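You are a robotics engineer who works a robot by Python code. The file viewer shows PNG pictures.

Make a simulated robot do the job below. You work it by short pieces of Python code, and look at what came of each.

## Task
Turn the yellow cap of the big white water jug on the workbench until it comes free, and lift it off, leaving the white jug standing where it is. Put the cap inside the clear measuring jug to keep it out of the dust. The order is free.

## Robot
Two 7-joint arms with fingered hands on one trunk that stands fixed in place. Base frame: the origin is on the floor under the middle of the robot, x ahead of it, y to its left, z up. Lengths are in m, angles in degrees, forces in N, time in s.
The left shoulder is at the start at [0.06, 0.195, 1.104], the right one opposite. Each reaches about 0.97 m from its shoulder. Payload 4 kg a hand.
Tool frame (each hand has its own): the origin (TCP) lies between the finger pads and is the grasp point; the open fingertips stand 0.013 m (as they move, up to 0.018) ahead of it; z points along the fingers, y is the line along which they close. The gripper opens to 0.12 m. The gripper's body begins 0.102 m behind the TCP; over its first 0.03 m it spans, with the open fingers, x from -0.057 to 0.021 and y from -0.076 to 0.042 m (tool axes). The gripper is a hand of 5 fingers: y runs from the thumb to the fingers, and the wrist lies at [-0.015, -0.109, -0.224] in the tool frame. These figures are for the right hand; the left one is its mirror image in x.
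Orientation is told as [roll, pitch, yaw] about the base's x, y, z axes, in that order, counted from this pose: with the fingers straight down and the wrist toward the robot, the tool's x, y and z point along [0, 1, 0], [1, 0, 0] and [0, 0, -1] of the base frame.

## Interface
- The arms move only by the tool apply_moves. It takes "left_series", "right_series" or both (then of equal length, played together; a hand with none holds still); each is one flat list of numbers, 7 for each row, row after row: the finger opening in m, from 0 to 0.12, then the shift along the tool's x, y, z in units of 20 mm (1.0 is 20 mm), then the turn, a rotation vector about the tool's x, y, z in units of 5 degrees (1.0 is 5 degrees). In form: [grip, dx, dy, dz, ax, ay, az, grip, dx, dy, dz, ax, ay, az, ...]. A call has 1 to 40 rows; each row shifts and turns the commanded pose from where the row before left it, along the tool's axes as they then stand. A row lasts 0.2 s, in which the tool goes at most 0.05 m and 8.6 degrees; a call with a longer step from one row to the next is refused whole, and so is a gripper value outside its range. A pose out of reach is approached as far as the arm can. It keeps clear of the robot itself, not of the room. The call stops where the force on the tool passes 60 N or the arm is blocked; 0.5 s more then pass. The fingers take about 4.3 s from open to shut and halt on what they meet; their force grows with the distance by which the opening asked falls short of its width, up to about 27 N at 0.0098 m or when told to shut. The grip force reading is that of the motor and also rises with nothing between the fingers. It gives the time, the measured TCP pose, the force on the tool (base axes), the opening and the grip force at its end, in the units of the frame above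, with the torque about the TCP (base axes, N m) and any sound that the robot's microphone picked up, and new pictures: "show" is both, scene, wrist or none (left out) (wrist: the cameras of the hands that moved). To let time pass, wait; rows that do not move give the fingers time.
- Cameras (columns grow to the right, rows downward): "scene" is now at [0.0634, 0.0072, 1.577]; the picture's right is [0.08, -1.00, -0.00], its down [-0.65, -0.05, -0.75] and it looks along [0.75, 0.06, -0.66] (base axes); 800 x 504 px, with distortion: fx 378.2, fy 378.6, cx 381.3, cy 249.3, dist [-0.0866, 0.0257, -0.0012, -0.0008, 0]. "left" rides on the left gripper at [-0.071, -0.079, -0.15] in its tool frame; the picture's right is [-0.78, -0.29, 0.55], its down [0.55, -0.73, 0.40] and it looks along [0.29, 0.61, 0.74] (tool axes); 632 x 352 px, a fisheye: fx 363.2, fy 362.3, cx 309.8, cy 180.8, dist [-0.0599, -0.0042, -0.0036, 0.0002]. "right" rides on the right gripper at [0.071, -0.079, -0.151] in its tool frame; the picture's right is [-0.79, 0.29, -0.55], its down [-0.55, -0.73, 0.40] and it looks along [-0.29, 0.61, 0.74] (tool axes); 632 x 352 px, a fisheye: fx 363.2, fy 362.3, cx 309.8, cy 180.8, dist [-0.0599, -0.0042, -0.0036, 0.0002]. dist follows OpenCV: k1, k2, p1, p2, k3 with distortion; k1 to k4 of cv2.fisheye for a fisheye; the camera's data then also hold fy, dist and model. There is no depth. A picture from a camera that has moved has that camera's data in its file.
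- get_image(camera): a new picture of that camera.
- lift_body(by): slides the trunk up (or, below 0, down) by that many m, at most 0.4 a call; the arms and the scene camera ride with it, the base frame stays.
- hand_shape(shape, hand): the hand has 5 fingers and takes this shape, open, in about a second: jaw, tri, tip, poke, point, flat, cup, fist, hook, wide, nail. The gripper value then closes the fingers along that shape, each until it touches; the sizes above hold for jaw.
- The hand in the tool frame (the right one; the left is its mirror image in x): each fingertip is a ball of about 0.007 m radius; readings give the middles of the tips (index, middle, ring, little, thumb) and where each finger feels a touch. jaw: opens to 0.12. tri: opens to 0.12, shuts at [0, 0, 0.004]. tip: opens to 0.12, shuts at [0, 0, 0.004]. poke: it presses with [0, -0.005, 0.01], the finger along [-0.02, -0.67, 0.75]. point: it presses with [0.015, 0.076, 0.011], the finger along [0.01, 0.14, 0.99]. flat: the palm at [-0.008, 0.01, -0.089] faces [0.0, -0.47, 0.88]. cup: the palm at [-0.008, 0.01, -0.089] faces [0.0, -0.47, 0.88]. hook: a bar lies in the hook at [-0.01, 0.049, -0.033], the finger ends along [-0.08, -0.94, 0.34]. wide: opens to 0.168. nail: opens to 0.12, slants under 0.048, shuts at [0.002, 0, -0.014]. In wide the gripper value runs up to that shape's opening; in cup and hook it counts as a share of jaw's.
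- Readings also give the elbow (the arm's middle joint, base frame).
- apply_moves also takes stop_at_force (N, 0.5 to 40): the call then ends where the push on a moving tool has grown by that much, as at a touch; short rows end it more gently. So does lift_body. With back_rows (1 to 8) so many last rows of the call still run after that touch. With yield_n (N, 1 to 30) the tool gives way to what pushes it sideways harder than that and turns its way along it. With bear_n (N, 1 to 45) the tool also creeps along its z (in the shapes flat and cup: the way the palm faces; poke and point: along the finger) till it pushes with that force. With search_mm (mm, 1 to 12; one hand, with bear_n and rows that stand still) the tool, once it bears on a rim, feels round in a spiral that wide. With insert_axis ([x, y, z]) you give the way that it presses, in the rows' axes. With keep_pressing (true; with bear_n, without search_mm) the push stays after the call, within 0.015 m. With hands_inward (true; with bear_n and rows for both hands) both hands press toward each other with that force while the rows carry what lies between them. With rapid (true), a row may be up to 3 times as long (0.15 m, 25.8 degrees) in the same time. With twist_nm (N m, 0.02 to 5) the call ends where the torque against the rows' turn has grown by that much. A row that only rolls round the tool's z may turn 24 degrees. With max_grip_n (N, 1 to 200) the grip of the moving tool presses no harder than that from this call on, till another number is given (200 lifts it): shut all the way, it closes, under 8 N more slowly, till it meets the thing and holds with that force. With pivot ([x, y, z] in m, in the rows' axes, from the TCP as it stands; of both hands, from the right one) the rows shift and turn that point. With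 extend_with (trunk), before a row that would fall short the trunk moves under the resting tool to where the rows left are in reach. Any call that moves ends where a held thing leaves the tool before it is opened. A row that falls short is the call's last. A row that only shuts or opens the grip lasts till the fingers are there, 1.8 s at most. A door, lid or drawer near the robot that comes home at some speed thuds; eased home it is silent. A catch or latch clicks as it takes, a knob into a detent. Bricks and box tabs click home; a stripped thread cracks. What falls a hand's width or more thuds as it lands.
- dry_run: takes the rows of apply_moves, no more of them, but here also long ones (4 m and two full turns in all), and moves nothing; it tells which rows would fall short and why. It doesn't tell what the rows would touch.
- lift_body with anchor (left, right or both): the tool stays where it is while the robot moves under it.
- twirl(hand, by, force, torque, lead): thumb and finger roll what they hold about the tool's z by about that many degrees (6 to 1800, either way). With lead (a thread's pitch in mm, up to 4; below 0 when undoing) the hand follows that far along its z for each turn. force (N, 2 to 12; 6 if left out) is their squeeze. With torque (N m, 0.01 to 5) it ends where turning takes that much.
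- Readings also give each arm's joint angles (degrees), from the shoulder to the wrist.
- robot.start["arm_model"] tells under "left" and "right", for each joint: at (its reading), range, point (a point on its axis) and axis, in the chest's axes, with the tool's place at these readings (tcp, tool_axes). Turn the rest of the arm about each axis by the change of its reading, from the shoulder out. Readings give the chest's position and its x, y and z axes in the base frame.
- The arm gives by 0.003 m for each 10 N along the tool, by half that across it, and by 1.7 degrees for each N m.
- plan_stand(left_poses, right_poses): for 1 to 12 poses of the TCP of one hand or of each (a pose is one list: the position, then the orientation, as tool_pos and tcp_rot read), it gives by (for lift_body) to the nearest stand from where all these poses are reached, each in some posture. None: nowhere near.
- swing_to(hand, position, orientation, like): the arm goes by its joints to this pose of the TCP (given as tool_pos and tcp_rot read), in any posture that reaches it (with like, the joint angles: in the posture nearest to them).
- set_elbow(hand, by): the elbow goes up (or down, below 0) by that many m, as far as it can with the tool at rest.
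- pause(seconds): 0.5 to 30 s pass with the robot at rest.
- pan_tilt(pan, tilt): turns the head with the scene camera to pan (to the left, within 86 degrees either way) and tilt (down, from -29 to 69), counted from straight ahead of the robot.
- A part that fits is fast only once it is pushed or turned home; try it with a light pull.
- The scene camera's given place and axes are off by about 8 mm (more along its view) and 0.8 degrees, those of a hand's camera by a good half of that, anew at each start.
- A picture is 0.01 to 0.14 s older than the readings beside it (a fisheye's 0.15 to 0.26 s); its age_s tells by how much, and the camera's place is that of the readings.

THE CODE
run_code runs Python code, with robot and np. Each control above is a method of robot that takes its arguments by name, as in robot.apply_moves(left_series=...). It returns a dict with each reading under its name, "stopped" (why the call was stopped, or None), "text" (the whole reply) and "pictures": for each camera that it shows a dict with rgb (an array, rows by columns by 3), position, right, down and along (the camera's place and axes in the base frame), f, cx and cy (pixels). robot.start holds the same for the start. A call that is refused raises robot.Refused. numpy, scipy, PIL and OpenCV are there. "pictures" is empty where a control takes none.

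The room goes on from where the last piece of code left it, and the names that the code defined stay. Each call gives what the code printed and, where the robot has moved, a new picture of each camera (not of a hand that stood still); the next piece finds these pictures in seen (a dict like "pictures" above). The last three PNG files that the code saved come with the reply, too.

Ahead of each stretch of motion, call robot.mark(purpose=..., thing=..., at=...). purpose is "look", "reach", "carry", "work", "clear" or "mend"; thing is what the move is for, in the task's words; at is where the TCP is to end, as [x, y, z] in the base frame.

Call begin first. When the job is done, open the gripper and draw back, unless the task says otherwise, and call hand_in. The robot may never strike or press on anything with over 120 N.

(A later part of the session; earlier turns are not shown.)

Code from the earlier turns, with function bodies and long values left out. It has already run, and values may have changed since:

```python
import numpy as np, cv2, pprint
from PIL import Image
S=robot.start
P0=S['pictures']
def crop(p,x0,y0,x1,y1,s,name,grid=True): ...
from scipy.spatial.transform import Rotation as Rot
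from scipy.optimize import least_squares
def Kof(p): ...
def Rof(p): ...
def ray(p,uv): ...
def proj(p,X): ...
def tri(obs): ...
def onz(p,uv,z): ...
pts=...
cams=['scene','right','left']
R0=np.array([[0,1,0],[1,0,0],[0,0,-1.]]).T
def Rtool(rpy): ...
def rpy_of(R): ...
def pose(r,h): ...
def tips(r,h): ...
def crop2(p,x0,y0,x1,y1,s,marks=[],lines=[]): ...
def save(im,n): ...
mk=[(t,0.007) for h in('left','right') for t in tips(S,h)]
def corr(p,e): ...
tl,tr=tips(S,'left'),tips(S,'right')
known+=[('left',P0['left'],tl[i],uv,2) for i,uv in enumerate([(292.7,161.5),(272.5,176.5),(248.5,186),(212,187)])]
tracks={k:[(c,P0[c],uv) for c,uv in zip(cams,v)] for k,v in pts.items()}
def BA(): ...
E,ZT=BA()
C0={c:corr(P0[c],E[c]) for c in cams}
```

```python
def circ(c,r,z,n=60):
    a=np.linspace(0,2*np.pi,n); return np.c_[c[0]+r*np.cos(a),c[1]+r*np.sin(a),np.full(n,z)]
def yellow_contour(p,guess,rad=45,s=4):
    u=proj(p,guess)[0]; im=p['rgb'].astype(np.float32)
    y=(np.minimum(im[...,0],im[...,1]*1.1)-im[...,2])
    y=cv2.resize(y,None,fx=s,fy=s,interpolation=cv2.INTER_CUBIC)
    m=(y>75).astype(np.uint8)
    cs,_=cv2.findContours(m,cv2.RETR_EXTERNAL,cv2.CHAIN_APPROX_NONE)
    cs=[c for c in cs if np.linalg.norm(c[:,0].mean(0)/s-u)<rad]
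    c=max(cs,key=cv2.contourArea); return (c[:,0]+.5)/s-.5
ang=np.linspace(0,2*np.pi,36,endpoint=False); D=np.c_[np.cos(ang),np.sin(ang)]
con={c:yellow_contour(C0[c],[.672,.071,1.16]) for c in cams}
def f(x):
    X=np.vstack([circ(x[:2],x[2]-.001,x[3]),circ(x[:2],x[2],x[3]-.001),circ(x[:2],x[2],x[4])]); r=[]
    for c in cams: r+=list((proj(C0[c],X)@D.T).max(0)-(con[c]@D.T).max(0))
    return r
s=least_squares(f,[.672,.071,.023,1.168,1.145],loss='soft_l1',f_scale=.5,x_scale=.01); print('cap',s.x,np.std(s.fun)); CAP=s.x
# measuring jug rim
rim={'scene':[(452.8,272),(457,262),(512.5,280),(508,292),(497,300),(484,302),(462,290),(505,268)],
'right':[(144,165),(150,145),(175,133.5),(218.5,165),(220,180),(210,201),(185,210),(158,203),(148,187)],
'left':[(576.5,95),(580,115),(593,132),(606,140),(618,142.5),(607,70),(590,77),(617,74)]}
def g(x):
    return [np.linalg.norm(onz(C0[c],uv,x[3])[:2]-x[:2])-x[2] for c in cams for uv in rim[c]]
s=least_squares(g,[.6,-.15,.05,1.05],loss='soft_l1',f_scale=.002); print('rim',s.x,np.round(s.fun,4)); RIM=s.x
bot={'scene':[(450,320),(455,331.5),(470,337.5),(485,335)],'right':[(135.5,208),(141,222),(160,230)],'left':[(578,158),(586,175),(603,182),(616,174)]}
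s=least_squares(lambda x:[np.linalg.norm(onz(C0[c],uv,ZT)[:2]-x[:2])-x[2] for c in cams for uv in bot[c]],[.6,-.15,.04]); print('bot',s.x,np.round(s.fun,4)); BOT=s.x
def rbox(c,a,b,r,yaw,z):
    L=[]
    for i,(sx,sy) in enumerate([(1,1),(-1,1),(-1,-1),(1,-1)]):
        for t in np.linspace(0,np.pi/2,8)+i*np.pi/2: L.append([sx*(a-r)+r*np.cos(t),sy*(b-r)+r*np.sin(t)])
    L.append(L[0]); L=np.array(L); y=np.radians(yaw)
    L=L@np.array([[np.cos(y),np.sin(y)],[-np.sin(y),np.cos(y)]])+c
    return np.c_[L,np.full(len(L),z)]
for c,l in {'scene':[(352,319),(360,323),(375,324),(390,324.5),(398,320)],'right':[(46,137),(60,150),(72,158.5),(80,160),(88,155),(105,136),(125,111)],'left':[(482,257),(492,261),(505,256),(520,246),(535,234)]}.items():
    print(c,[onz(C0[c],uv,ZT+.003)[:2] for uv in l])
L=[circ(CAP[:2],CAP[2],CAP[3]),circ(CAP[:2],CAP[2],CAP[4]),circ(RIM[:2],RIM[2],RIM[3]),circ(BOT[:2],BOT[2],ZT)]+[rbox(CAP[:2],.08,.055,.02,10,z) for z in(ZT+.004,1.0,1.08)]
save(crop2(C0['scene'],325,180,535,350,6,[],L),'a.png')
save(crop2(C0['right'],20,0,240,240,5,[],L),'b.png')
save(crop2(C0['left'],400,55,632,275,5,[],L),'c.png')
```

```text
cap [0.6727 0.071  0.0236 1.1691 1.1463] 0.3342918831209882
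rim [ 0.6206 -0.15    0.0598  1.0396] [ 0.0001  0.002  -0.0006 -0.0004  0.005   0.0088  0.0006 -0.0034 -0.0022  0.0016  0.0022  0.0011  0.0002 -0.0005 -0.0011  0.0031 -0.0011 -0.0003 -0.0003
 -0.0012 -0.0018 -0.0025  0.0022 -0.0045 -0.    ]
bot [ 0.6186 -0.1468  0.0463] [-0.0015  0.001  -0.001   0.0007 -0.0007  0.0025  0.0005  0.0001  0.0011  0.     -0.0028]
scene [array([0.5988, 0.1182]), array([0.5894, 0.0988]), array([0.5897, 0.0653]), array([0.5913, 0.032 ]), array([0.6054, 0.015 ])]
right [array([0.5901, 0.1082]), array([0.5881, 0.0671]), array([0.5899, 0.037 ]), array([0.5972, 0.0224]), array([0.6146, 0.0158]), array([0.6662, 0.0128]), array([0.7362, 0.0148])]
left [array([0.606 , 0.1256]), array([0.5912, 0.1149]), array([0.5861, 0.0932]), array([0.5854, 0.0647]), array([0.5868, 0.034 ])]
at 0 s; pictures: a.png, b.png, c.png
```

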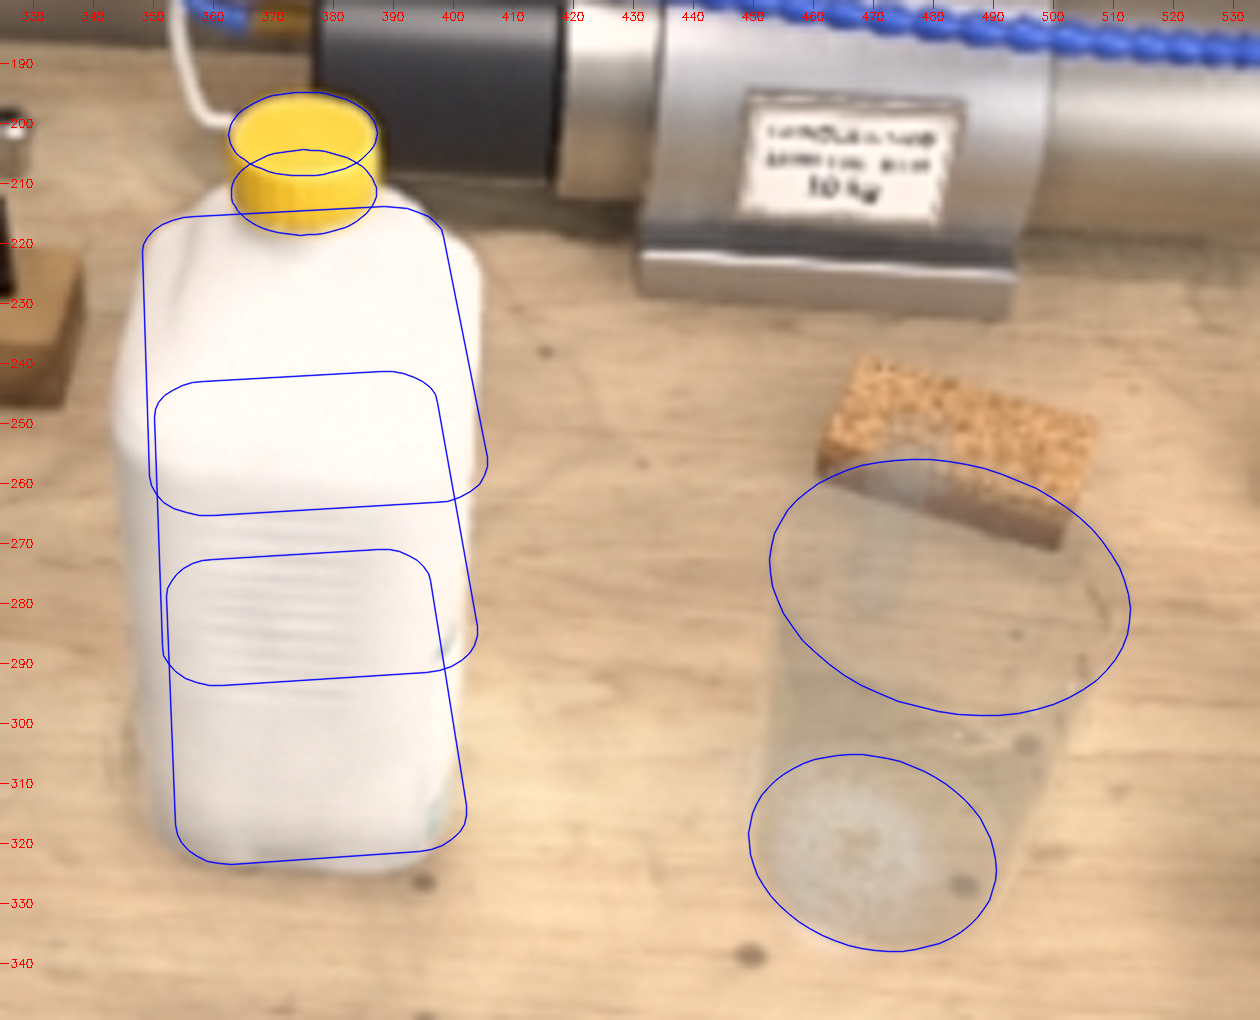

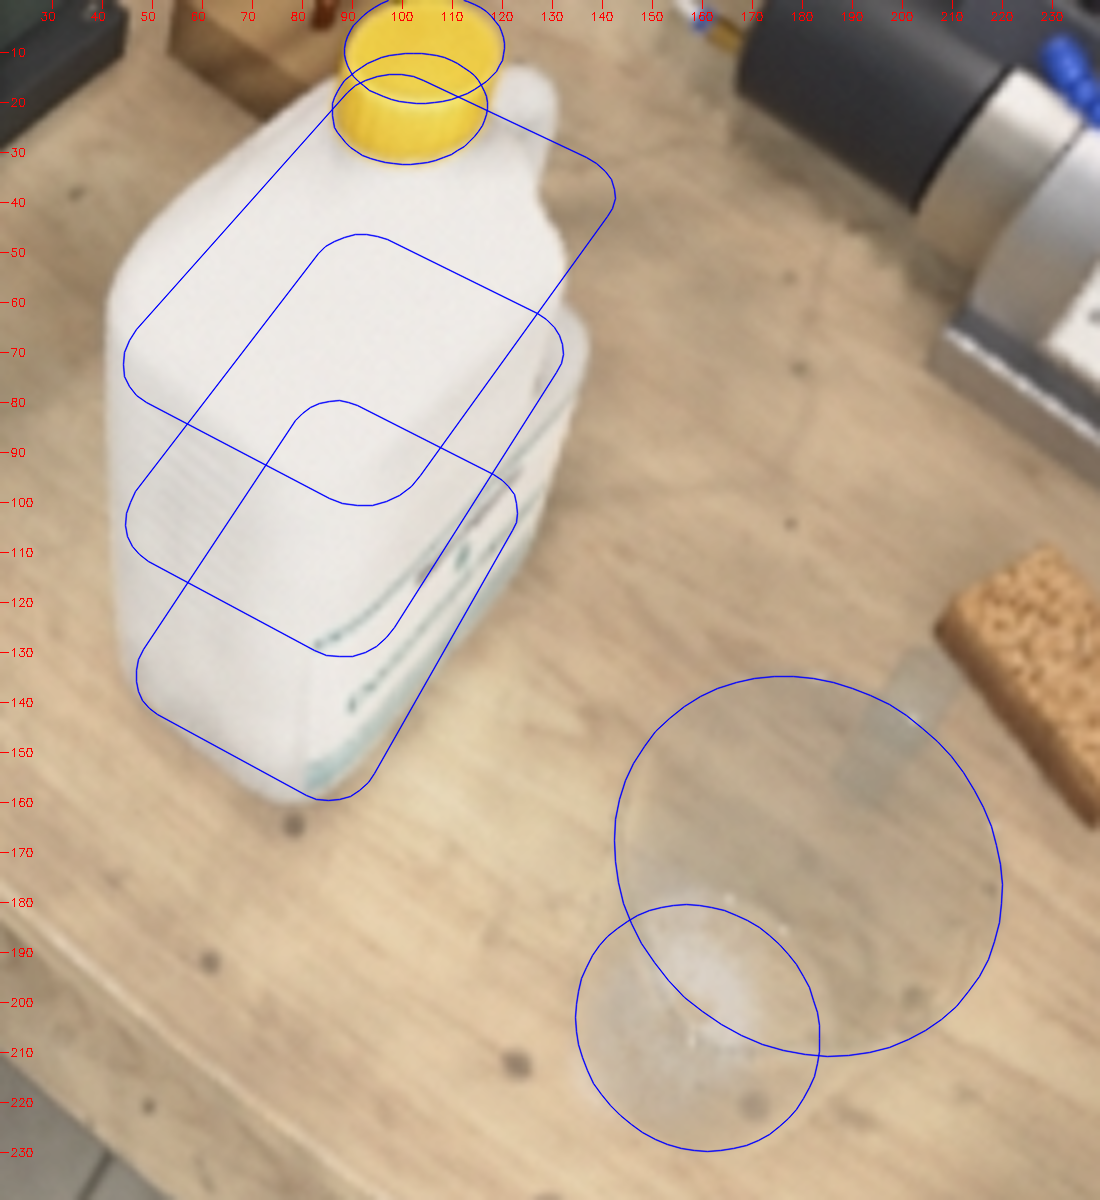

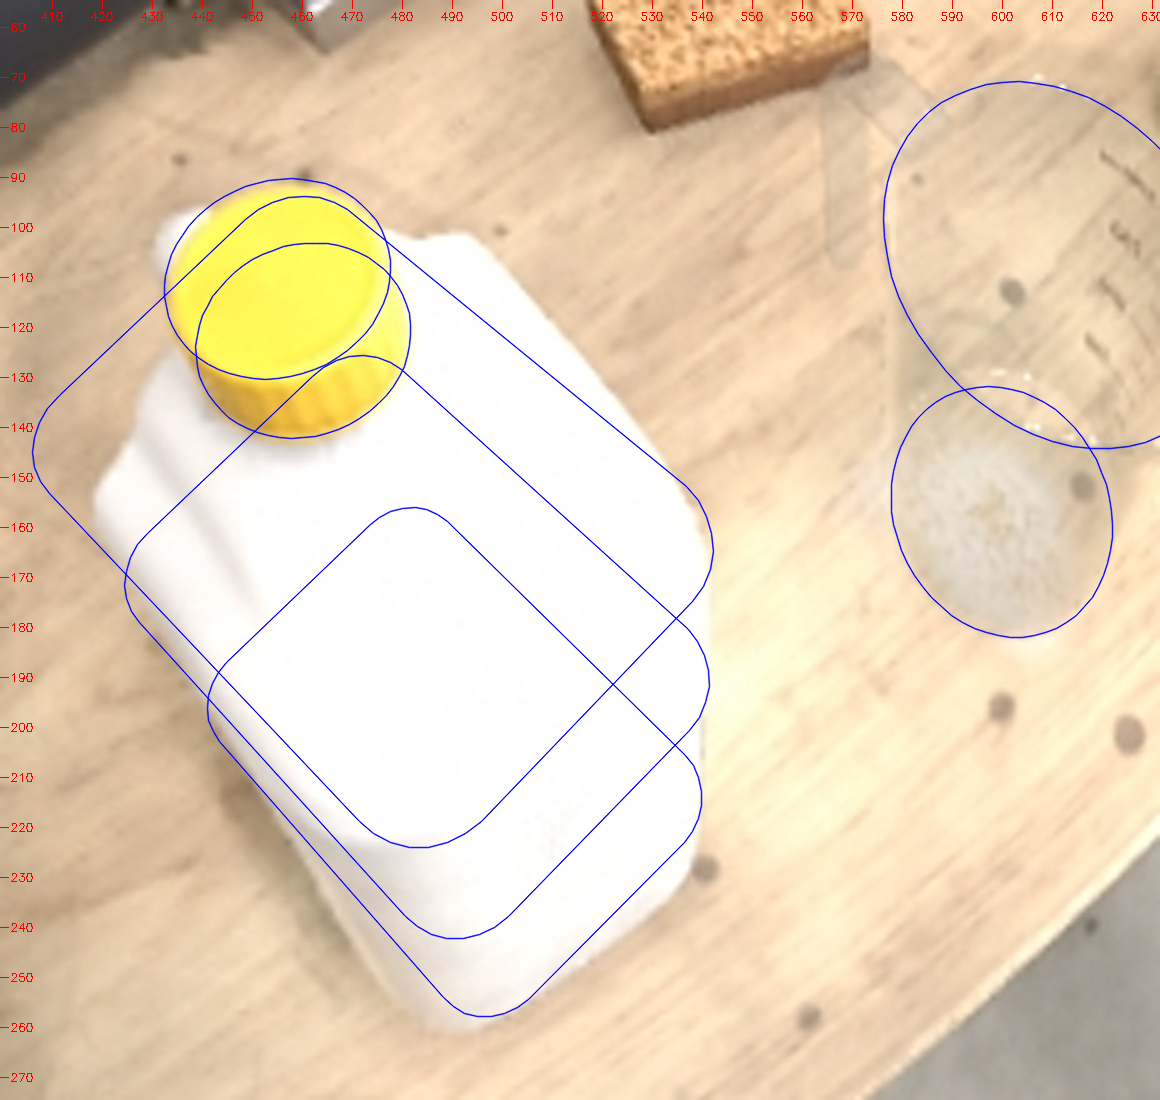

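```python
JUG=[rbox([.6725,.071],.084,.057,.022,0,z) for z in(ZT+.006,1.0,1.085)]
L=JUG
save(np.hstack([crop2(C0['scene'],325,180,425,350,5,[],L),crop2(C0['right'],20,0,150,170,5,[],L)]),'a.png')
save(crop2(C0['left'],400,55,632,275,5,[],L),'c.png')
for n,uv in dict(gb_fr=(238,315),gb_fl=(178,310),gb_br=(269,249),edgeL=(55,329),edgeM=(400,369),edgeR=(741,384),blockR=(335,247)).items(): print(n,onz(C0['scene'],uv,ZT))
print('post foot',onz(C0['scene'],(229,241),.99), 'post dir', [onz(C0['scene'],(190,121),z) for z in (1.2,1.25,1.3,1.35)])
```

```text
gb_fr [0.5863 0.3818 0.8975]
gb_fl [0.5852 0.5305 0.8975]
gb_br [0.8171 0.381  0.8975]
edgeL [0.499  0.7944 0.8975]
edgeM [0.484  0.0037 0.8975]
edgeR [ 0.4961 -0.6943  0.8975]
blockR [0.842  0.2017 0.8975]
post foot [0.7358 0.438  0.99  ] post dir [array([0.9528, 0.5779, 1.2   ]), array([0.8366, 0.5021, 1.25  ]), array([0.7203, 0.4262, 1.3   ]), array([0.6041, 0.3504, 1.35  ])]
at 0 s; pictures: a.png, c.png
```

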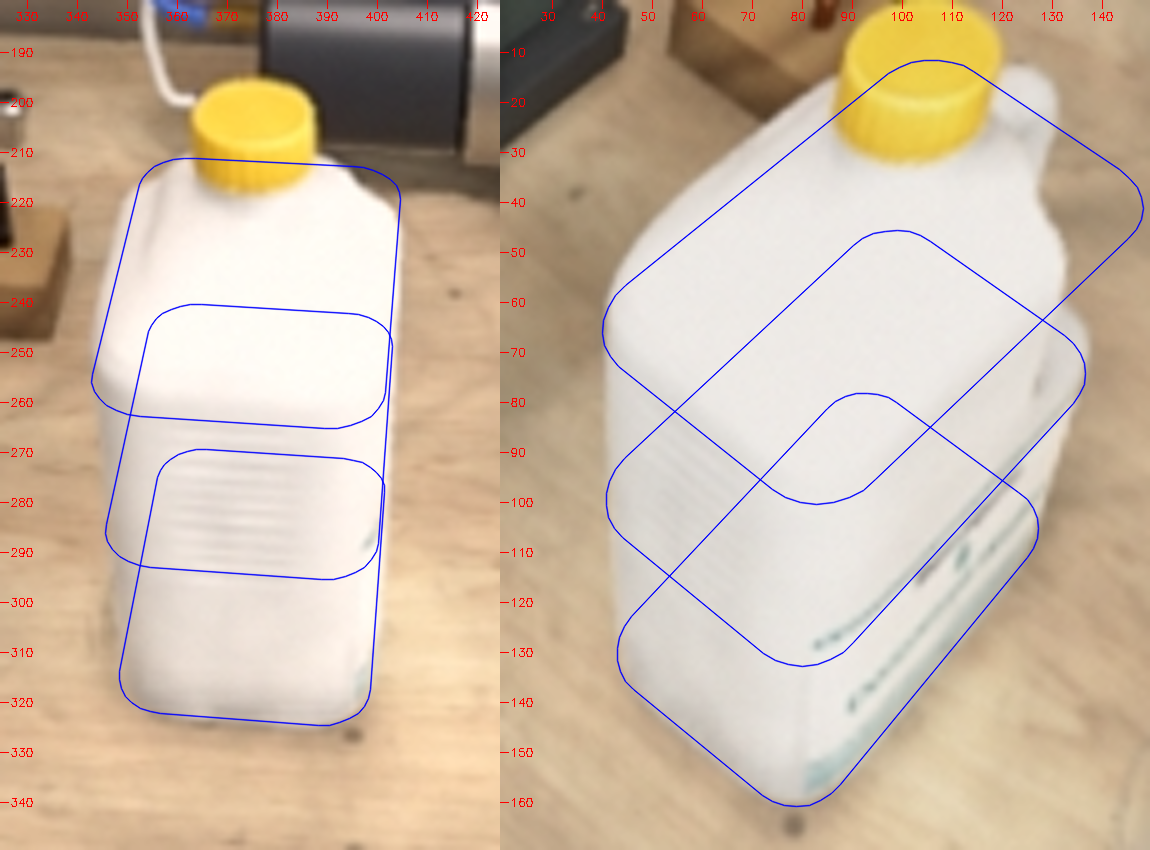

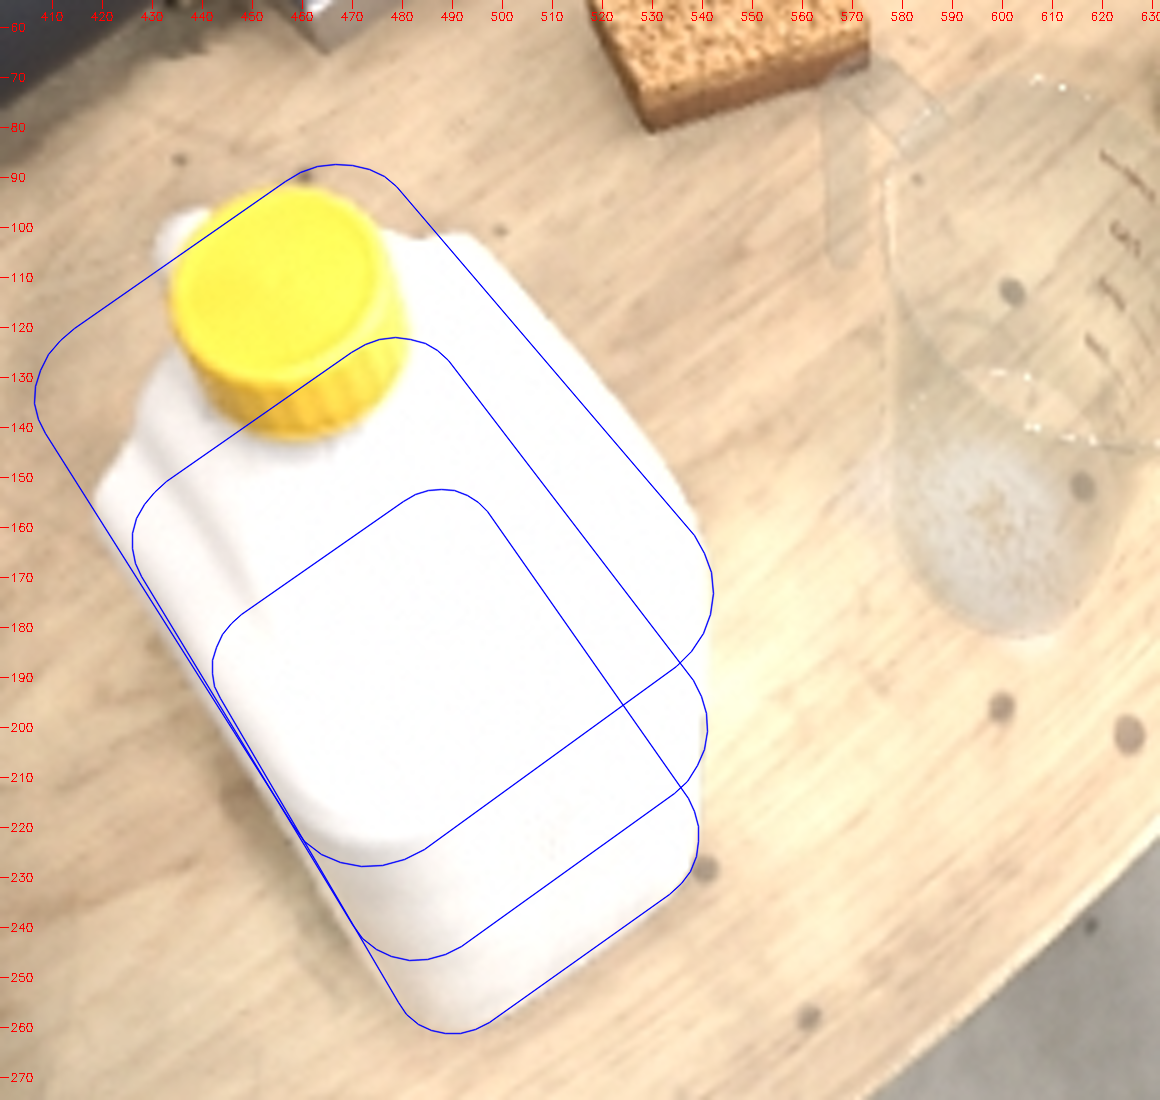

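```python
from scipy.spatial.transform import Slerp
AM=S['arm_model']
def fk(h,q,chest=np.array([0.0013,0,1.1036])):
    m=AM[h]; R=np.eye(3); t=np.zeros(3); P=[]
    for i in range(7):
        a=np.array(m['axis'][i]); a=a/np.linalg.norm(a); p=np.array(m['point'][i]); P.append(R@p+t+chest)
        Ri=Rot.from_rotvec(a*np.radians(q[i]-m['at'][i])).as_matrix()
        t=R@(p-Ri@p)+t; R=R@Ri
    return R@np.array(m['tcp'])+t+chest,R@np.array(m['tool_axes']).T,np.array(P)
def ik(h,p,R,q0,chest=np.array([0.0013,0,1.1036]),w=2e-5):
    rg=np.array(AM[h]['range'])
    def f(q):
        a,B,_=fk(h,q,chest); return np.r_[a-p,.3*Rot.from_matrix(B@R.T).as_rotvec(),w*(q-q0)]
    s=least_squares(f,np.clip(q0,rg[:,0]+.1,rg[:,1]-.1),bounds=(rg[:,0],rg[:,1])); return s.x,np.linalg.norm(s.fun[:6])
def rows_from(p0,R0_,poses,grips):
    out=[];p,R=p0,R0_
    if np.isscalar(grips): grips=[grips]*len(poses)
    for (pn,Rn),g in zip(poses,grips):
        out+=[float(g)]+list(R.T@(pn-p)/.02)+list(np.degrees(Rot.from_matrix(R.T@Rn).as_rotvec())/5); p,R=pn,Rn
    return [float(v) for v in out]
def bez(P,t):
    P=[np.array(a,float) for a in P]
    while len(P)>1: P=[(1-t)*a+t*b for a,b in zip(P,P[1:])]
    return P[0]
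def ease(t): return .5*t+.5*(3*t*t-2*t**3)
def path(P,Ra,Rb,n,rend=1.0):
    sl=Slerp([0,1],Rot.from_matrix([Ra,Rb]))
    return [(bez(P,ease(i/n)),sl(ease(min(1,i/n/rend))).as_matrix()) for i in range(1,n+1)]
def Rhold(pitch,sgn):
    z=np.array([np.cos(np.radians(pitch)),0,-np.sin(np.radians(pitch))]); y=np.array([0,sgn,0.]); return np.c_[np.cross(y,z),y,z]
pl,Rl=pose(S,'left'); pr,Rr=pose(S,'right')
for sgn in(1,-1):
  for pit in (10,25,40):
    Rh=Rhold(pit,sgn); ph=np.array([.625,.071,1.025])
    ps=path([pl,[.46,.16,1.2],[.44,.071,1.08],ph],Rl,Rh,26,.8)
    q=np.array(S['left_joint angles'],float)
    for p,R in ps: q,e=ik('left',p,R,q)
    print(sgn,pit,np.round(q),round(e,4),fk('left',q)[2][[3,5]].ravel())
    d=robot.dry_run(left_series=rows_from(pl,Rl,ps,.12)); print(d['text'])
print(d.keys())
for dz in (0,.06):
  q=np.array(S['right_joint angles'],float)
  for yaw in list(range(0,-91,-30))+list(range(-75,136,15)):
    q,e=ik('right',np.array([.6727,.071,1.165]),Rtool([0,0,yaw]),q,np.array([0.0013,0,1.1036+dz])); print(dz,yaw,np.round(q),round(e,4))
```

```text
1 10 [-129.  -82. -104.  138. -164.  112.  172.] 0.1371 [0.3091 0.4428 1.0573 0.389  0.0991 1.1443]
left hand would fall short: row 10, 11, 12, 13, 14, 15, 16, 17, 18, 19, 20, 21, 22, 23, 24 (row 10: joint 4 at its end (1 is at the shoulder); short by 0.017 m and 7.0 degrees; another posture of the arm reaches the last pose; with extend_with the robot looks for a place from which the rows are in reach)
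left fingertips at the last pose, as now bent (base frame): [[0.631, 0.138, 1.03], [0.628, 0.138, 1.013], [0.62, 0.139, 0.997], [0.6, 0.14, 0.986], [0.626, 0.004, 1.024]]
1 25 [ 89. -84. 109. 121. -16.  17. 172.] 0.0389 [ 0.0889 -0.1277  1.2482  0.426  -0.0339  1.1497]
left hand would fall short: row 11, 12, 13, 14, 15, 16, 17, 18, 19, 20, 21, 22, 23, 24, 25, 26 (row 11: joint 4 at its end (1 is at the shoulder); short by 0.017 m and 6.0 degrees; another posture of the arm reaches the last pose; with extend_with the robot looks for a place from which the rows are in reach)
left fingertips at the last pose, as now bent (base frame): [[0.632, 0.138, 1.029], [0.625, 0.138, 1.013], [0.613, 0.139, 1.0], [0.59, 0.14, 0.994], [0.626, 0.004, 1.024]]
1 40 [-87.  74. -67. 119. -28.  24. 172.] 0.0 [ 0.1125 -0.0976  1.2972  0.444  -0.0376  1.1573]
left hand would fall short: row 14, 15, 16, 17, 18, 19, 20, 21 (row 14: the arm would meet the robot's body; short by 0.008 m and 3.0 degrees; another posture of the arm reaches the last pose; with extend_with the robot looks for a place from which the rows are in reach)
left fingertips at the last pose, as now bent (base frame): [[0.633, 0.138, 1.027], [0.622, 0.138, 1.013], [0.607, 0.139, 1.004], [0.584, 0.14, 1.004], [0.626, 0.004, 1.024]]
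-1 10 [-113.  -84. -104.  136. -164.   34.  -20.] 0.0242 [0.2331 0.4938 1.0246 0.417  0.1905 1.1035]
left hand would fall short: row 15 (row 15: joint 4 at its end (1 is at the shoulder); short by 0.013 m and 5.0 degrees; another posture of the arm reaches the last pose; with extend_with the robot looks for a place from which the rows are in reach)
left fingertips at the last pose, as now bent (base frame): [[0.629, 0.004, 1.018], [0.632, 0.004, 1.035], [0.63, 0.003, 1.052], [0.615, 0.002, 1.07], [0.627, 0.138, 1.025]]
-1 25 [-119.  -63. -110.  134. -163.   28.    8.] 0.0 [0.2451 0.4925 1.1563 0.4286 0.1796 1.1332]
every row is in reach
left fingertips at the last pose, as now bent (base frame): [[0.627, 0.004, 1.018], [0.634, 0.004, 1.033], [0.637, 0.003, 1.05], [0.627, 0.002, 1.072], [0.627, 0.138, 1.024]]
-1 40 [ 13.  19.  29. 128. -32. -11. -70.] 0.0 [0.208  0.3189 1.4011 0.4633 0.1797 1.1803]
every row is in reach
left fingertips at the last pose, as now bent (base frame): [[0.625, 0.004, 1.017], [0.636, 0.004, 1.03], [0.643, 0.003, 1.046], [0.639, 0.002, 1.07], [0.627, 0.138, 1.024]]
dict_keys(['stopped', 'text', 'every row is in reach', 'left fingertips at the last pose, as now bent (base frame)', 'pictures'])
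0 0 [-33.  38.   7.  78. -52.  55.  59.] 0.0
0 -30 [-41.  46.  -0.  67. -53.  73.  84.] 0.0
0 -60 [-42.  62.  -1.  40. -51.  99.  99.] 0.0
0 -90 [-42.  70.  -4.  25. -45. 115. 119.] 0.034
0 -75 [-37.  72.  22.  22. -71. 115. 107.] 0.0103
0 -60 [-33.  61.  24.  44. -70. 105. 104.] 0.0
0 -45 [-28.  53.  26.  59. -70.  94.  99.] 0.0
0 -30 [-24.  48.  29.  69. -72.  84.  90.] 0.0
0 -15 [-19.  44.  32.  76. -72.  74.  79.] 0.0
0 0 [-14.  41.  37.  80. -71.  65.  66.] 0.0
0 15 [ -8.  41.  42.  81. -67.  59.  50.] 0.0
0 30 [ -3.  42.  49.  79. -62.  56.  31.] 0.0
0 45 [  2.  46.  57.  75. -57.  58.  12.] 0.0
0 60 [  3.  52.  64.  68. -53.  65.  -7.] 0.0
0 75 [  1.  58.  70.  58. -50.  74. -26.] 0.0
0 90 [ -5.  64.  75.  42. -50.  88. -43.] 0.0
0 105 [-15.  76. 115.  22. -89. 108. -60.] 0.0082
0 120 [-16.  77. 119.  22. -90. 115. -71.] 0.0289
0 135 [-15.  72.  91.  23. -61. 115. -84.] 0.0496
0.06 0 [-33.  39.   4.  86. -56.  47.  65.] 0.0
0.06 -30 [-40.  46.  -2.  76. -54.  66.  90.] 0.0
0.06 -60 [-42.  59.  -4.  55. -48.  90. 107.] 0.0
0.06 -90 [-38.  75.   5.  24. -51. 115. 123.] 0.0162
0.06 -75 [-38.  69.   5.  36. -53. 106. 114.] 0.0
0.06 -60 [-38.  58.   6.  56. -55.  92. 109.] 0.0
0.06 -45 [-36.  51.   7.  68. -59.  81. 102.] 0.0
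0.06 -30 [-33.  46.   9.  77. -62.  70.  93.] 0.0
0.06 -15 [-30.  42.  11.  83. -64.  60.  82.] 0.0
0.06 0 [-25.  39.  15.  87. -63.  51.  69.] 0.0
0.06 15 [-19.  38.  21.  88. -60.  44.  52.] 0.0
0.06 30 [-11.  39.  30.  86. -54.  42.  31.] 0.0
0.06 45 [ -3.  42.  41.  82. -48.  45.   9.] 0.0
0.06 60 [  1.  48.  50.  75. -43.  53. -11.] 0.0
0.06 75 [  3.  54.  58.  66. -40.  63. -29.] 0.0
0.06 90 [  0.  61.  63.  54. -39.  76. -45.] 0.0
0.06 105 [ -7.  68.  68.  35. -42.  93. -62.] 0.0
0.06 120 [-14.  81. 116.  22. -89. 113. -74.] 0.0123
0.06 135 [-14.  78.  97.  22. -70. 115. -86.] 0.0323
at 0 s; pictures: scene
```

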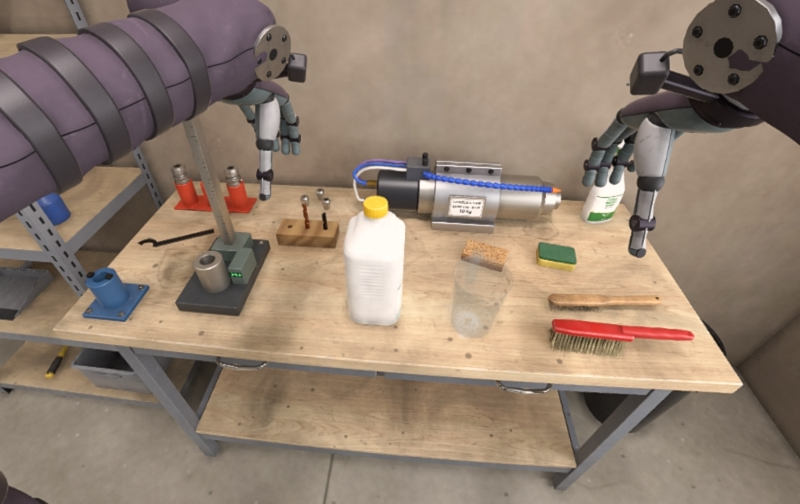

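```python
PH=np.array([.630,.071,1.035]); RH=Rhold(35,-1)
robot.mark(purpose='reach',thing='white water jug',at=PH.tolist())
r=robot.hand_shape(shape='wide',hand='left')
robot.mark(purpose='reach',thing='yellow cap',at=[.6727,.071,1.165])
r=robot.hand_shape(shape='tri',hand='right')
print(r['text'])
```

```text
clock: 1.8
left_tool_pos: [0.5489, 0.198, 1.3045]
left_tcp_rot: [-0.1, 0.1, 0.1]
left_force: [-0.2, 0.0, 0.9]
left_torque: [-0.01, -0.01, -0.01]
left_finger_gap: 0.1676
left_gripper_force: 0.0
left_shape: wide
left_fingertips: [[-0.0057, 0.0913, -0.0117], [0.011, 0.0913, -0.0137], [0.028, 0.0922, -0.0173], [0.0458, 0.0908, -0.0358], [-0.0007, -0.0909, -0.0161]]
left_joint angles: [-17.8, 0.4, 8.4, 93.2, -35.3, 62.3, 29.5]
left_elbow: [0.0937, 0.2987, 1.442]
right_tool_pos: [0.4357, -0.2238, 1.3403]
right_tcp_rot: [0.0, 0.1, 0.0]
right_force: [-0.1, -0.5, 0.0]
right_torque: [-0.05, 0.0, 0.01]
right_finger_gap: 0.1203
right_gripper_force: 0.1
right_shape: tri
right_fingertips: [[0.0092, 0.0671, 0.0047], [-0.0089, 0.0671, 0.0046], [-0.0236, -0.0112, -0.0592], [-0.0377, -0.0115, -0.0671], [0.0001, -0.0672, 0.0008]]
right_joint angles: [-16.3, -16.0, 13.3, 101.3, -30.8, 70.6, 27.4]
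right_elbow: [-0.0041, -0.3246, 1.4262]
trunk travel left (down, up): [-0.526, 0.064]
chest position: [0.0013, 0.0001, 1.1036]
chest axes: [[1.0, 0.0, -0.0009], [0.0, 1.0, 0.0001], [0.0009, -0.0001, 1.0]]
head pan, tilt: [4.6, 41.0]
at 2 s; pictures: scene, left
```

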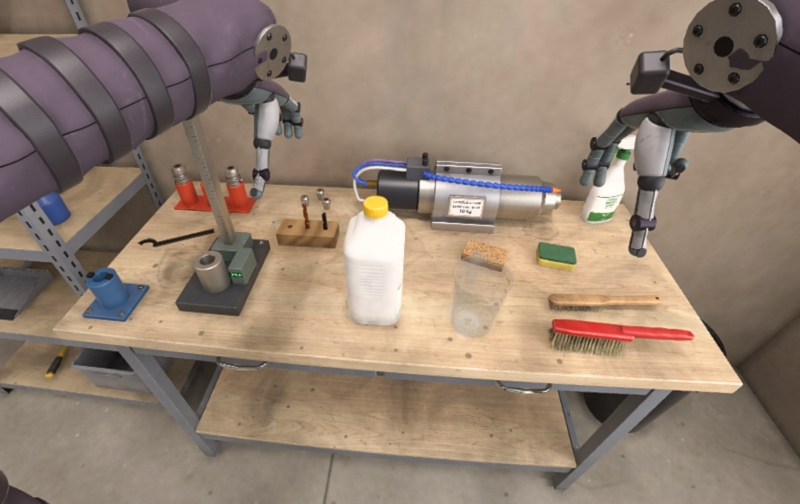

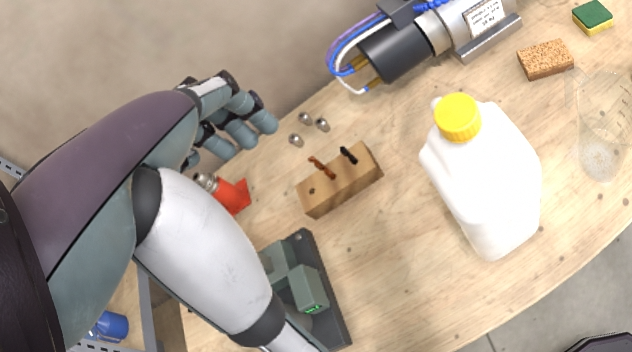

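```python
def jug_sd(X):
    X=np.atleast_2d(X); z=X[:,2]; t=np.clip((z-1.095)/.05,0,1)
    a=.084+(.024-.084)*t; b=.059+(.024-.059)*t; rr=.022
    q=np.c_[abs(X[:,0]-.6725)-a+rr,abs(X[:,1]-.071)-b+rr]
    d=np.linalg.norm(np.maximum(q,0),axis=1)+np.minimum(q.max(1),0)-rr
    return np.where(z>1.169,np.hypot(np.maximum(d,0),z-1.169),d)
def handpts(r,h):
    T=np.array(r[h+'_fingertips']); s=1 if h=='right' else -1
    B=np.array([[.012*s,.03,-.085],[-.008*s,.03,-.085],[-.028*s,.03,-.088],[-.047*s,.027,-.093],[0,-.045,-.11]])
    return np.vstack([B+(T-B)*t for t in np.linspace(0,1,8)])
def segd(a,b,c,d):
    A=a+(b-a)*np.linspace(0,1,15)[:,None];B=c+(d-c)*np.linspace(0,1,15)[:,None]
    return np.linalg.norm(A[:,None]-B[None],axis=2).min()
pl,Rl=pose(r,'left'); pr,Rr=pose(r,'right')
N=24
psl=path([pl,[.52,.13,1.2],[.50,.065,1.12],[.55,.071,1.075],PH],Rl,RH,N,.72)
YAW0=-50
HOV=np.array([.6727,.071,1.205])
psr=path([pr,[.47,-.2,1.33],[.58,-.1,1.31],[.6727,.071,1.29],HOV],Rr,Rtool([0,0,YAW0]),N,1)
ql=np.array(r['left_joint angles'],float);qr=np.array(r['right_joint angles'],float)
HL=handpts(r,'left')
for (p,R),(p2,R2) in zip(psl,psr):
    ql,e=ik('left',p,R,ql); qr,e2=ik('right',p2,R2,qr)
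    A=np.vstack([fk('left',ql)[2][[3,5]],p]);B=np.vstack([fk('right',qr)[2][[3,5]],p2])
    dd=min(segd(A[i],A[i+1],B[j],B[j+1]) for i in(0,1) for j in(0,1))
    print(p,np.round(ql),round(jug_sd(p+HL@R.T).min(),3),'|',p2,np.round(qr),round(dd,3))
LS=rows_from(pl,Rl,psl,.168); RS=rows_from(pr,Rr,psr,list(np.linspace(.12,.07,N)))
print(robot.dry_run(left_series=LS,right_series=RS)['text'])
```

```text
[0.5462 0.1917 1.2948] [-18.  -1.   9.  97. -36.  59.  29.] 0.167 | [ 0.4391 -0.2213  1.3393] [-16. -15.  14. 102. -32.  70.  29.] 0.424
[0.5431 0.1841 1.2834] [-18.  -2.   9. 101. -38.  55.  28.] 0.153 | [ 0.4439 -0.2177  1.338 ] [-16. -14.  14. 102. -33.  70.  31.] 0.411
[0.5397 0.1754 1.2705] [-19.  -4.   9. 106. -40.  51.  26.] 0.138 | [ 0.4502 -0.2126  1.3364] [-15. -13.  15. 101. -34.  70.  34.] 0.396
[0.5362 0.166  1.2564] [-19.  -6.   9. 112. -42.  45.  25.] 0.123 | [ 0.4582 -0.2058  1.3345] [-15. -12.  16. 101. -36.  70.  37.] 0.379
[0.5327 0.1559 1.2414] [-19.  -7.  10. 117. -45.  40.  23.] 0.108 | [ 0.4678 -0.1971  1.3323] [-15. -10.  17. 101. -38.  71.  41.] 0.361
[0.5295 0.1455 1.2259] [-19.  -9.  10. 122. -49.  34.  22.] 0.095 | [ 0.4792 -0.1862  1.3297] [-15.  -8.  18. 100. -40.  71.  45.] 0.342
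[0.5268 0.1351 1.2102] [-18. -10.  10. 127. -54.  28.  22.] 0.086 | [ 0.4922 -0.1731  1.3268] [-16.  -5.  19.  99. -42.  72.  50.] 0.323
[0.5249 0.1249 1.1943] [-17. -10.  10. 132. -61.  22.  23.] 0.082 | [ 0.5067 -0.1578  1.3234] [-16.  -1.  20.  97. -45.  73.  54.] 0.304
[0.524  0.1153 1.1787] [-14. -11.  11. 137. -73.  14.  27.] 0.079 | [ 0.5223 -0.1405  1.3196] [-17.   2.  21.  95. -48.  75.  59.] 0.287
[0.5242 0.1064 1.1635] [ -16.  -10.    3.  140. -101.    8.   44.] 0.079 | [ 0.5387 -0.1214  1.3154] [-19.   7.  21.  93. -50.  77.  64.] 0.27
[0.5257 0.0984 1.1489] [ -45.  -10.  -31.  140. -133.    6.   63.] 0.083 | [ 0.5556 -0.1008  1.3106] [-21.  11.  22.  90. -53.  79.  68.] 0.256
[0.5287 0.0914 1.135 ] [ -73.  -12.  -60.  140. -149.    7.   68.] 0.092 | [ 0.5724 -0.0793  1.3053] [-23.  16.  21.  86. -55.  81.  72.] 0.244
[0.5331 0.0856 1.1219] [ -90.  -16.  -78.  140. -157.    9.   65.] 0.101 | [ 0.5889 -0.0574  1.2994] [-25.  21.  21.  81. -57.  84.  75.] 0.234
[0.5389 0.0809 1.1096] [-100.  -20.  -88.  140. -162.   10.   61.] 0.094 | [ 0.6045 -0.0358  1.2928] [-27.  26.  21.  77. -59.  86.  78.] 0.226
[0.5461 0.0774 1.0983] [-106.  -24.  -95.  139. -164.   11.   54.] 0.076 | [ 0.6189 -0.015   1.2856] [-29.  31.  20.  71. -60.  88.  80.] 0.22
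[0.5544 0.0747 1.0879] [-110.  -28. -100.  139. -164.   11.   47.] 0.059 | [0.6319 0.0043 1.2777] [-31.  36.  19.  66. -61.  91.  82.] 0.215
[0.5636 0.073  1.0783] [-113.  -32. -103.  138. -164.   11.   40.] 0.052 | [0.643  0.0216 1.2691] [-32.  41.  19.  60. -62.  93.  84.] 0.211
[0.5736 0.0718 1.0697] [-116.  -34. -107.  136. -164.   11.   38.] 0.045 | [0.6523 0.0364 1.26  ] [-34.  45.  18.  55. -63.  95.  85.] 0.206
[0.5839 0.0712 1.0619] [-118.  -36. -109.  135. -164.   12.   36.] 0.038 | [0.6597 0.0485 1.2505] [-35.  49.  18.  50. -64.  96.  86.] 0.2
[0.5943 0.071  1.0549] [-120.  -37. -112.  133. -164.   12.   35.] 0.03 | [0.6652 0.0578 1.2407] [-36.  53.  18.  46. -65.  98.  87.] 0.193
[0.6045 0.0709 1.0487] [-122.  -39. -114.  132. -164.   12.   34.] 0.021 | [0.669  0.0643 1.231 ] [-36.  55.  17.  43. -65.  99.  88.] 0.185
[0.614  0.0709 1.0433] [-124.  -40. -115.  130. -164.   12.   33.] 0.013 | [0.6713 0.0684 1.2215] [-36.  57.  17.  42. -65.  99.  89.] 0.178
[0.6226 0.071  1.0388] [-125.  -41. -117.  129. -164.   12.   32.] 0.005 | [0.6724 0.0705 1.2127] [-36.  57.  17.  42. -65. 100.  91.] 0.17
[0.63  0.071 1.035] [-126.  -42. -118.  127. -164.   12.   32.] 0.001 | [0.6727 0.071  1.205 ] [-36.  58.  16.  43. -65.  99.  93.] 0.162
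every row is in reach
left fingertips at the last pose, as now bent (base frame): [[0.616, -0.02, 1.037], [0.625, -0.02, 1.051], [0.632, -0.021, 1.067], [0.626, -0.02, 1.093], [0.617, 0.161, 1.044]]
right fingertips at the last pose, as now bent (base frame): [[0.721, 0.026, 1.202], [0.707, 0.014, 1.202], [0.647, 0.065, 1.266], [0.634, 0.056, 1.274], [0.628, 0.122, 1.206]]
at 2 s; pictures: scene
```

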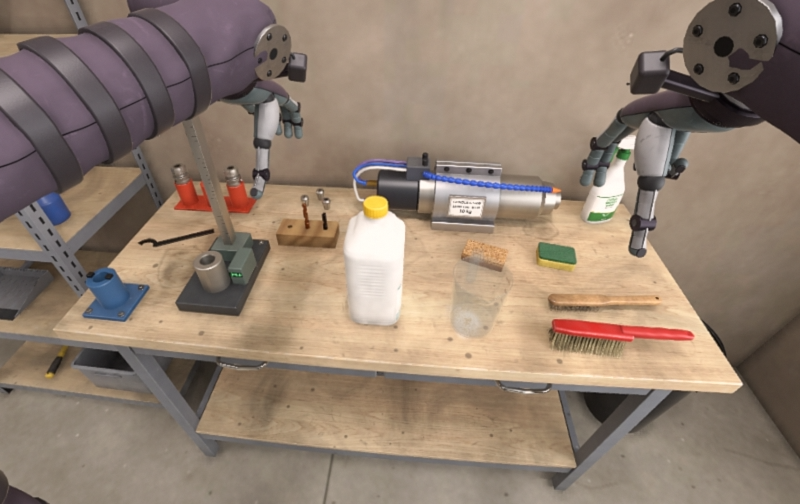

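```python
PH=np.array([.624,.071,1.035]); RH=Rhold(25,-1)
psl=path([pl,[.54,.12,1.23],[.53,.06,1.15],[.565,.071,1.085],PH],Rl,RH,N,.75)
sd=[round(jug_sd(p+HL@R.T).min(),3) for p,R in psl]; print(sd)
LS=rows_from(pl,Rl,psl,.168)
d=robot.dry_run(left_series=LS,right_series=RS); print(d['text'])
if 'every row is in reach' in d['text'] and min(sd)>.006:
    robot.mark(purpose='reach',thing='white water jug and its yellow cap',at=PH.tolist())
    r=robot.apply_moves(left_series=LS,right_series=RS); print(r['text'])
```

```text
[np.float64(0.169), np.float64(0.157), np.float64(0.145), np.float64(0.132), np.float64(0.119), np.float64(0.107), np.float64(0.096), np.float64(0.088), np.float64(0.083), np.float64(0.081), np.float64(0.082), np.float64(0.084), np.float64(0.089), np.float64(0.095), np.float64(0.086), np.float64(0.066), np.float64(0.048), np.float64(0.043), np.float64(0.037), np.float64(0.032), np.float64(0.025), np.float64(0.019), np.float64(0.015), np.float64(0.011)]
every row is in reach
left fingertips at the last pose, as now bent (base frame): [[0.61, -0.02, 1.034], [0.616, -0.02, 1.05], [0.62, -0.021, 1.067], [0.61, -0.02, 1.091], [0.609, 0.161, 1.041]]
right fingertips at the last pose, as now bent (base frame): [[0.721, 0.026, 1.202], [0.707, 0.014, 1.202], [0.647, 0.065, 1.266], [0.634, 0.056, 1.274], [0.628, 0.122, 1.206]]
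clock: 8.8
left_tool_pos: [0.6228, 0.0722, 1.0335]
left_tcp_rot: [65.1, 0.0, -90.2]
left_force: [0.1, 0.1, 0.6]
left_torque: [0.02, 0.0, 0.01]
left_finger_gap: 0.1678
left_gripper_force: 0.0
left_shape: wide
left_fingertips: [[-0.0057, 0.0913, -0.0117], [0.011, 0.0913, -0.0137], [0.028, 0.0922, -0.0173], [0.0458, 0.0908, -0.0358], [0.0001, -0.0909, -0.0161]]
left_joint angles: [-118.3, -63.3, -106.8, 134.7, -159.1, 29.6, 3.9]
left_elbow: [0.2434, 0.4915, 1.1518]
right_tool_pos: [0.6707, 0.0712, 1.2073]
right_tcp_rot: [-0.2, 0.0, -49.9]
right_force: [0.0, -0.4, 0.8]
right_torque: [-0.01, -0.05, 0.01]
right_finger_gap: 0.0707
right_gripper_force: 0.1
right_shape: tri
right_fingertips: [[0.0077, 0.0417, 0.0047], [-0.0095, 0.0409, 0.0051], [-0.0236, -0.0098, -0.0661], [-0.0373, -0.0107, -0.073], [-0.0003, -0.043, 0.0026]]
right_joint angles: [-35.7, 56.6, 18.3, 44.3, -65.8, 100.0, 93.4]
right_elbow: [0.3058, -0.0719, 1.3226]
left joints allow a turn about the tool's z of: [30.0, -10.0]
right joints allow a turn about the tool's z of: [0.0, -130.0]
trunk travel left (down, up): [-0.526, 0.064]
chest position: [0.0018, 0.0011, 1.1035]
chest axes: [[1.0, 0.0, -0.0021], [0.0, 1.0, -0.0012], [0.0021, 0.0012, 1.0]]
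head pan, tilt: [4.6, 41.0]
at 9 s; pictures: scene, right, left
```

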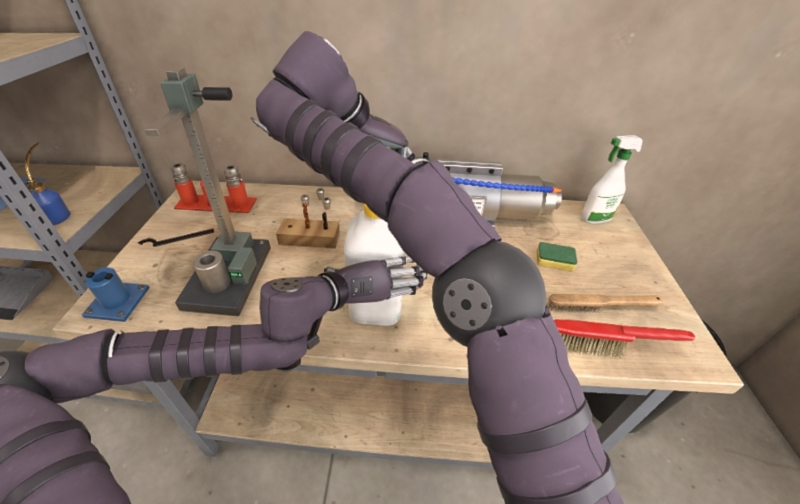

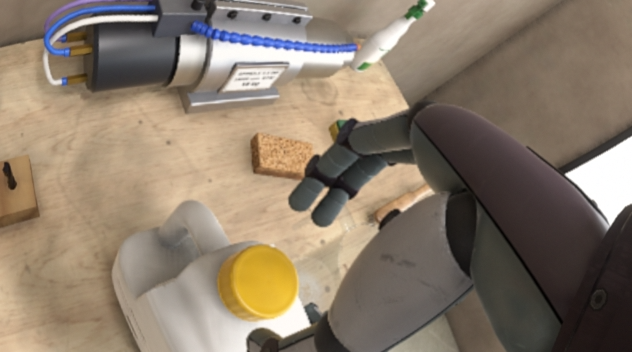

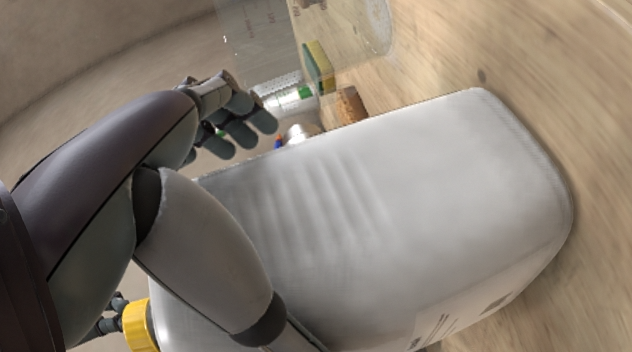

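```python
P1=dict(seen); C1={c:corr(P1[c],E[c]) for c in cams}; r1=r
def capL(c=CAP,dz=0): return [circ(c[:2],c[2],c[3]+dz),circ(c[:2],c[2],c[4]+dz)]
MJ=[circ(RIM[:2],RIM[2],RIM[3]),circ(BOT[:2],BOT[2],ZT)]
mk=[(t,0.007) for h in('left','right') for t in tips(r,h)]
save(crop2(C1['right'],100,140,400,352,4,mk,capL()+JUG+MJ),'a.png')
save(crop2(C1['left'],60,0,600,352,2.6,mk,capL()+JUG+MJ),'b.png')
```

```text
at 9 s; pictures: a.png, b.png
```

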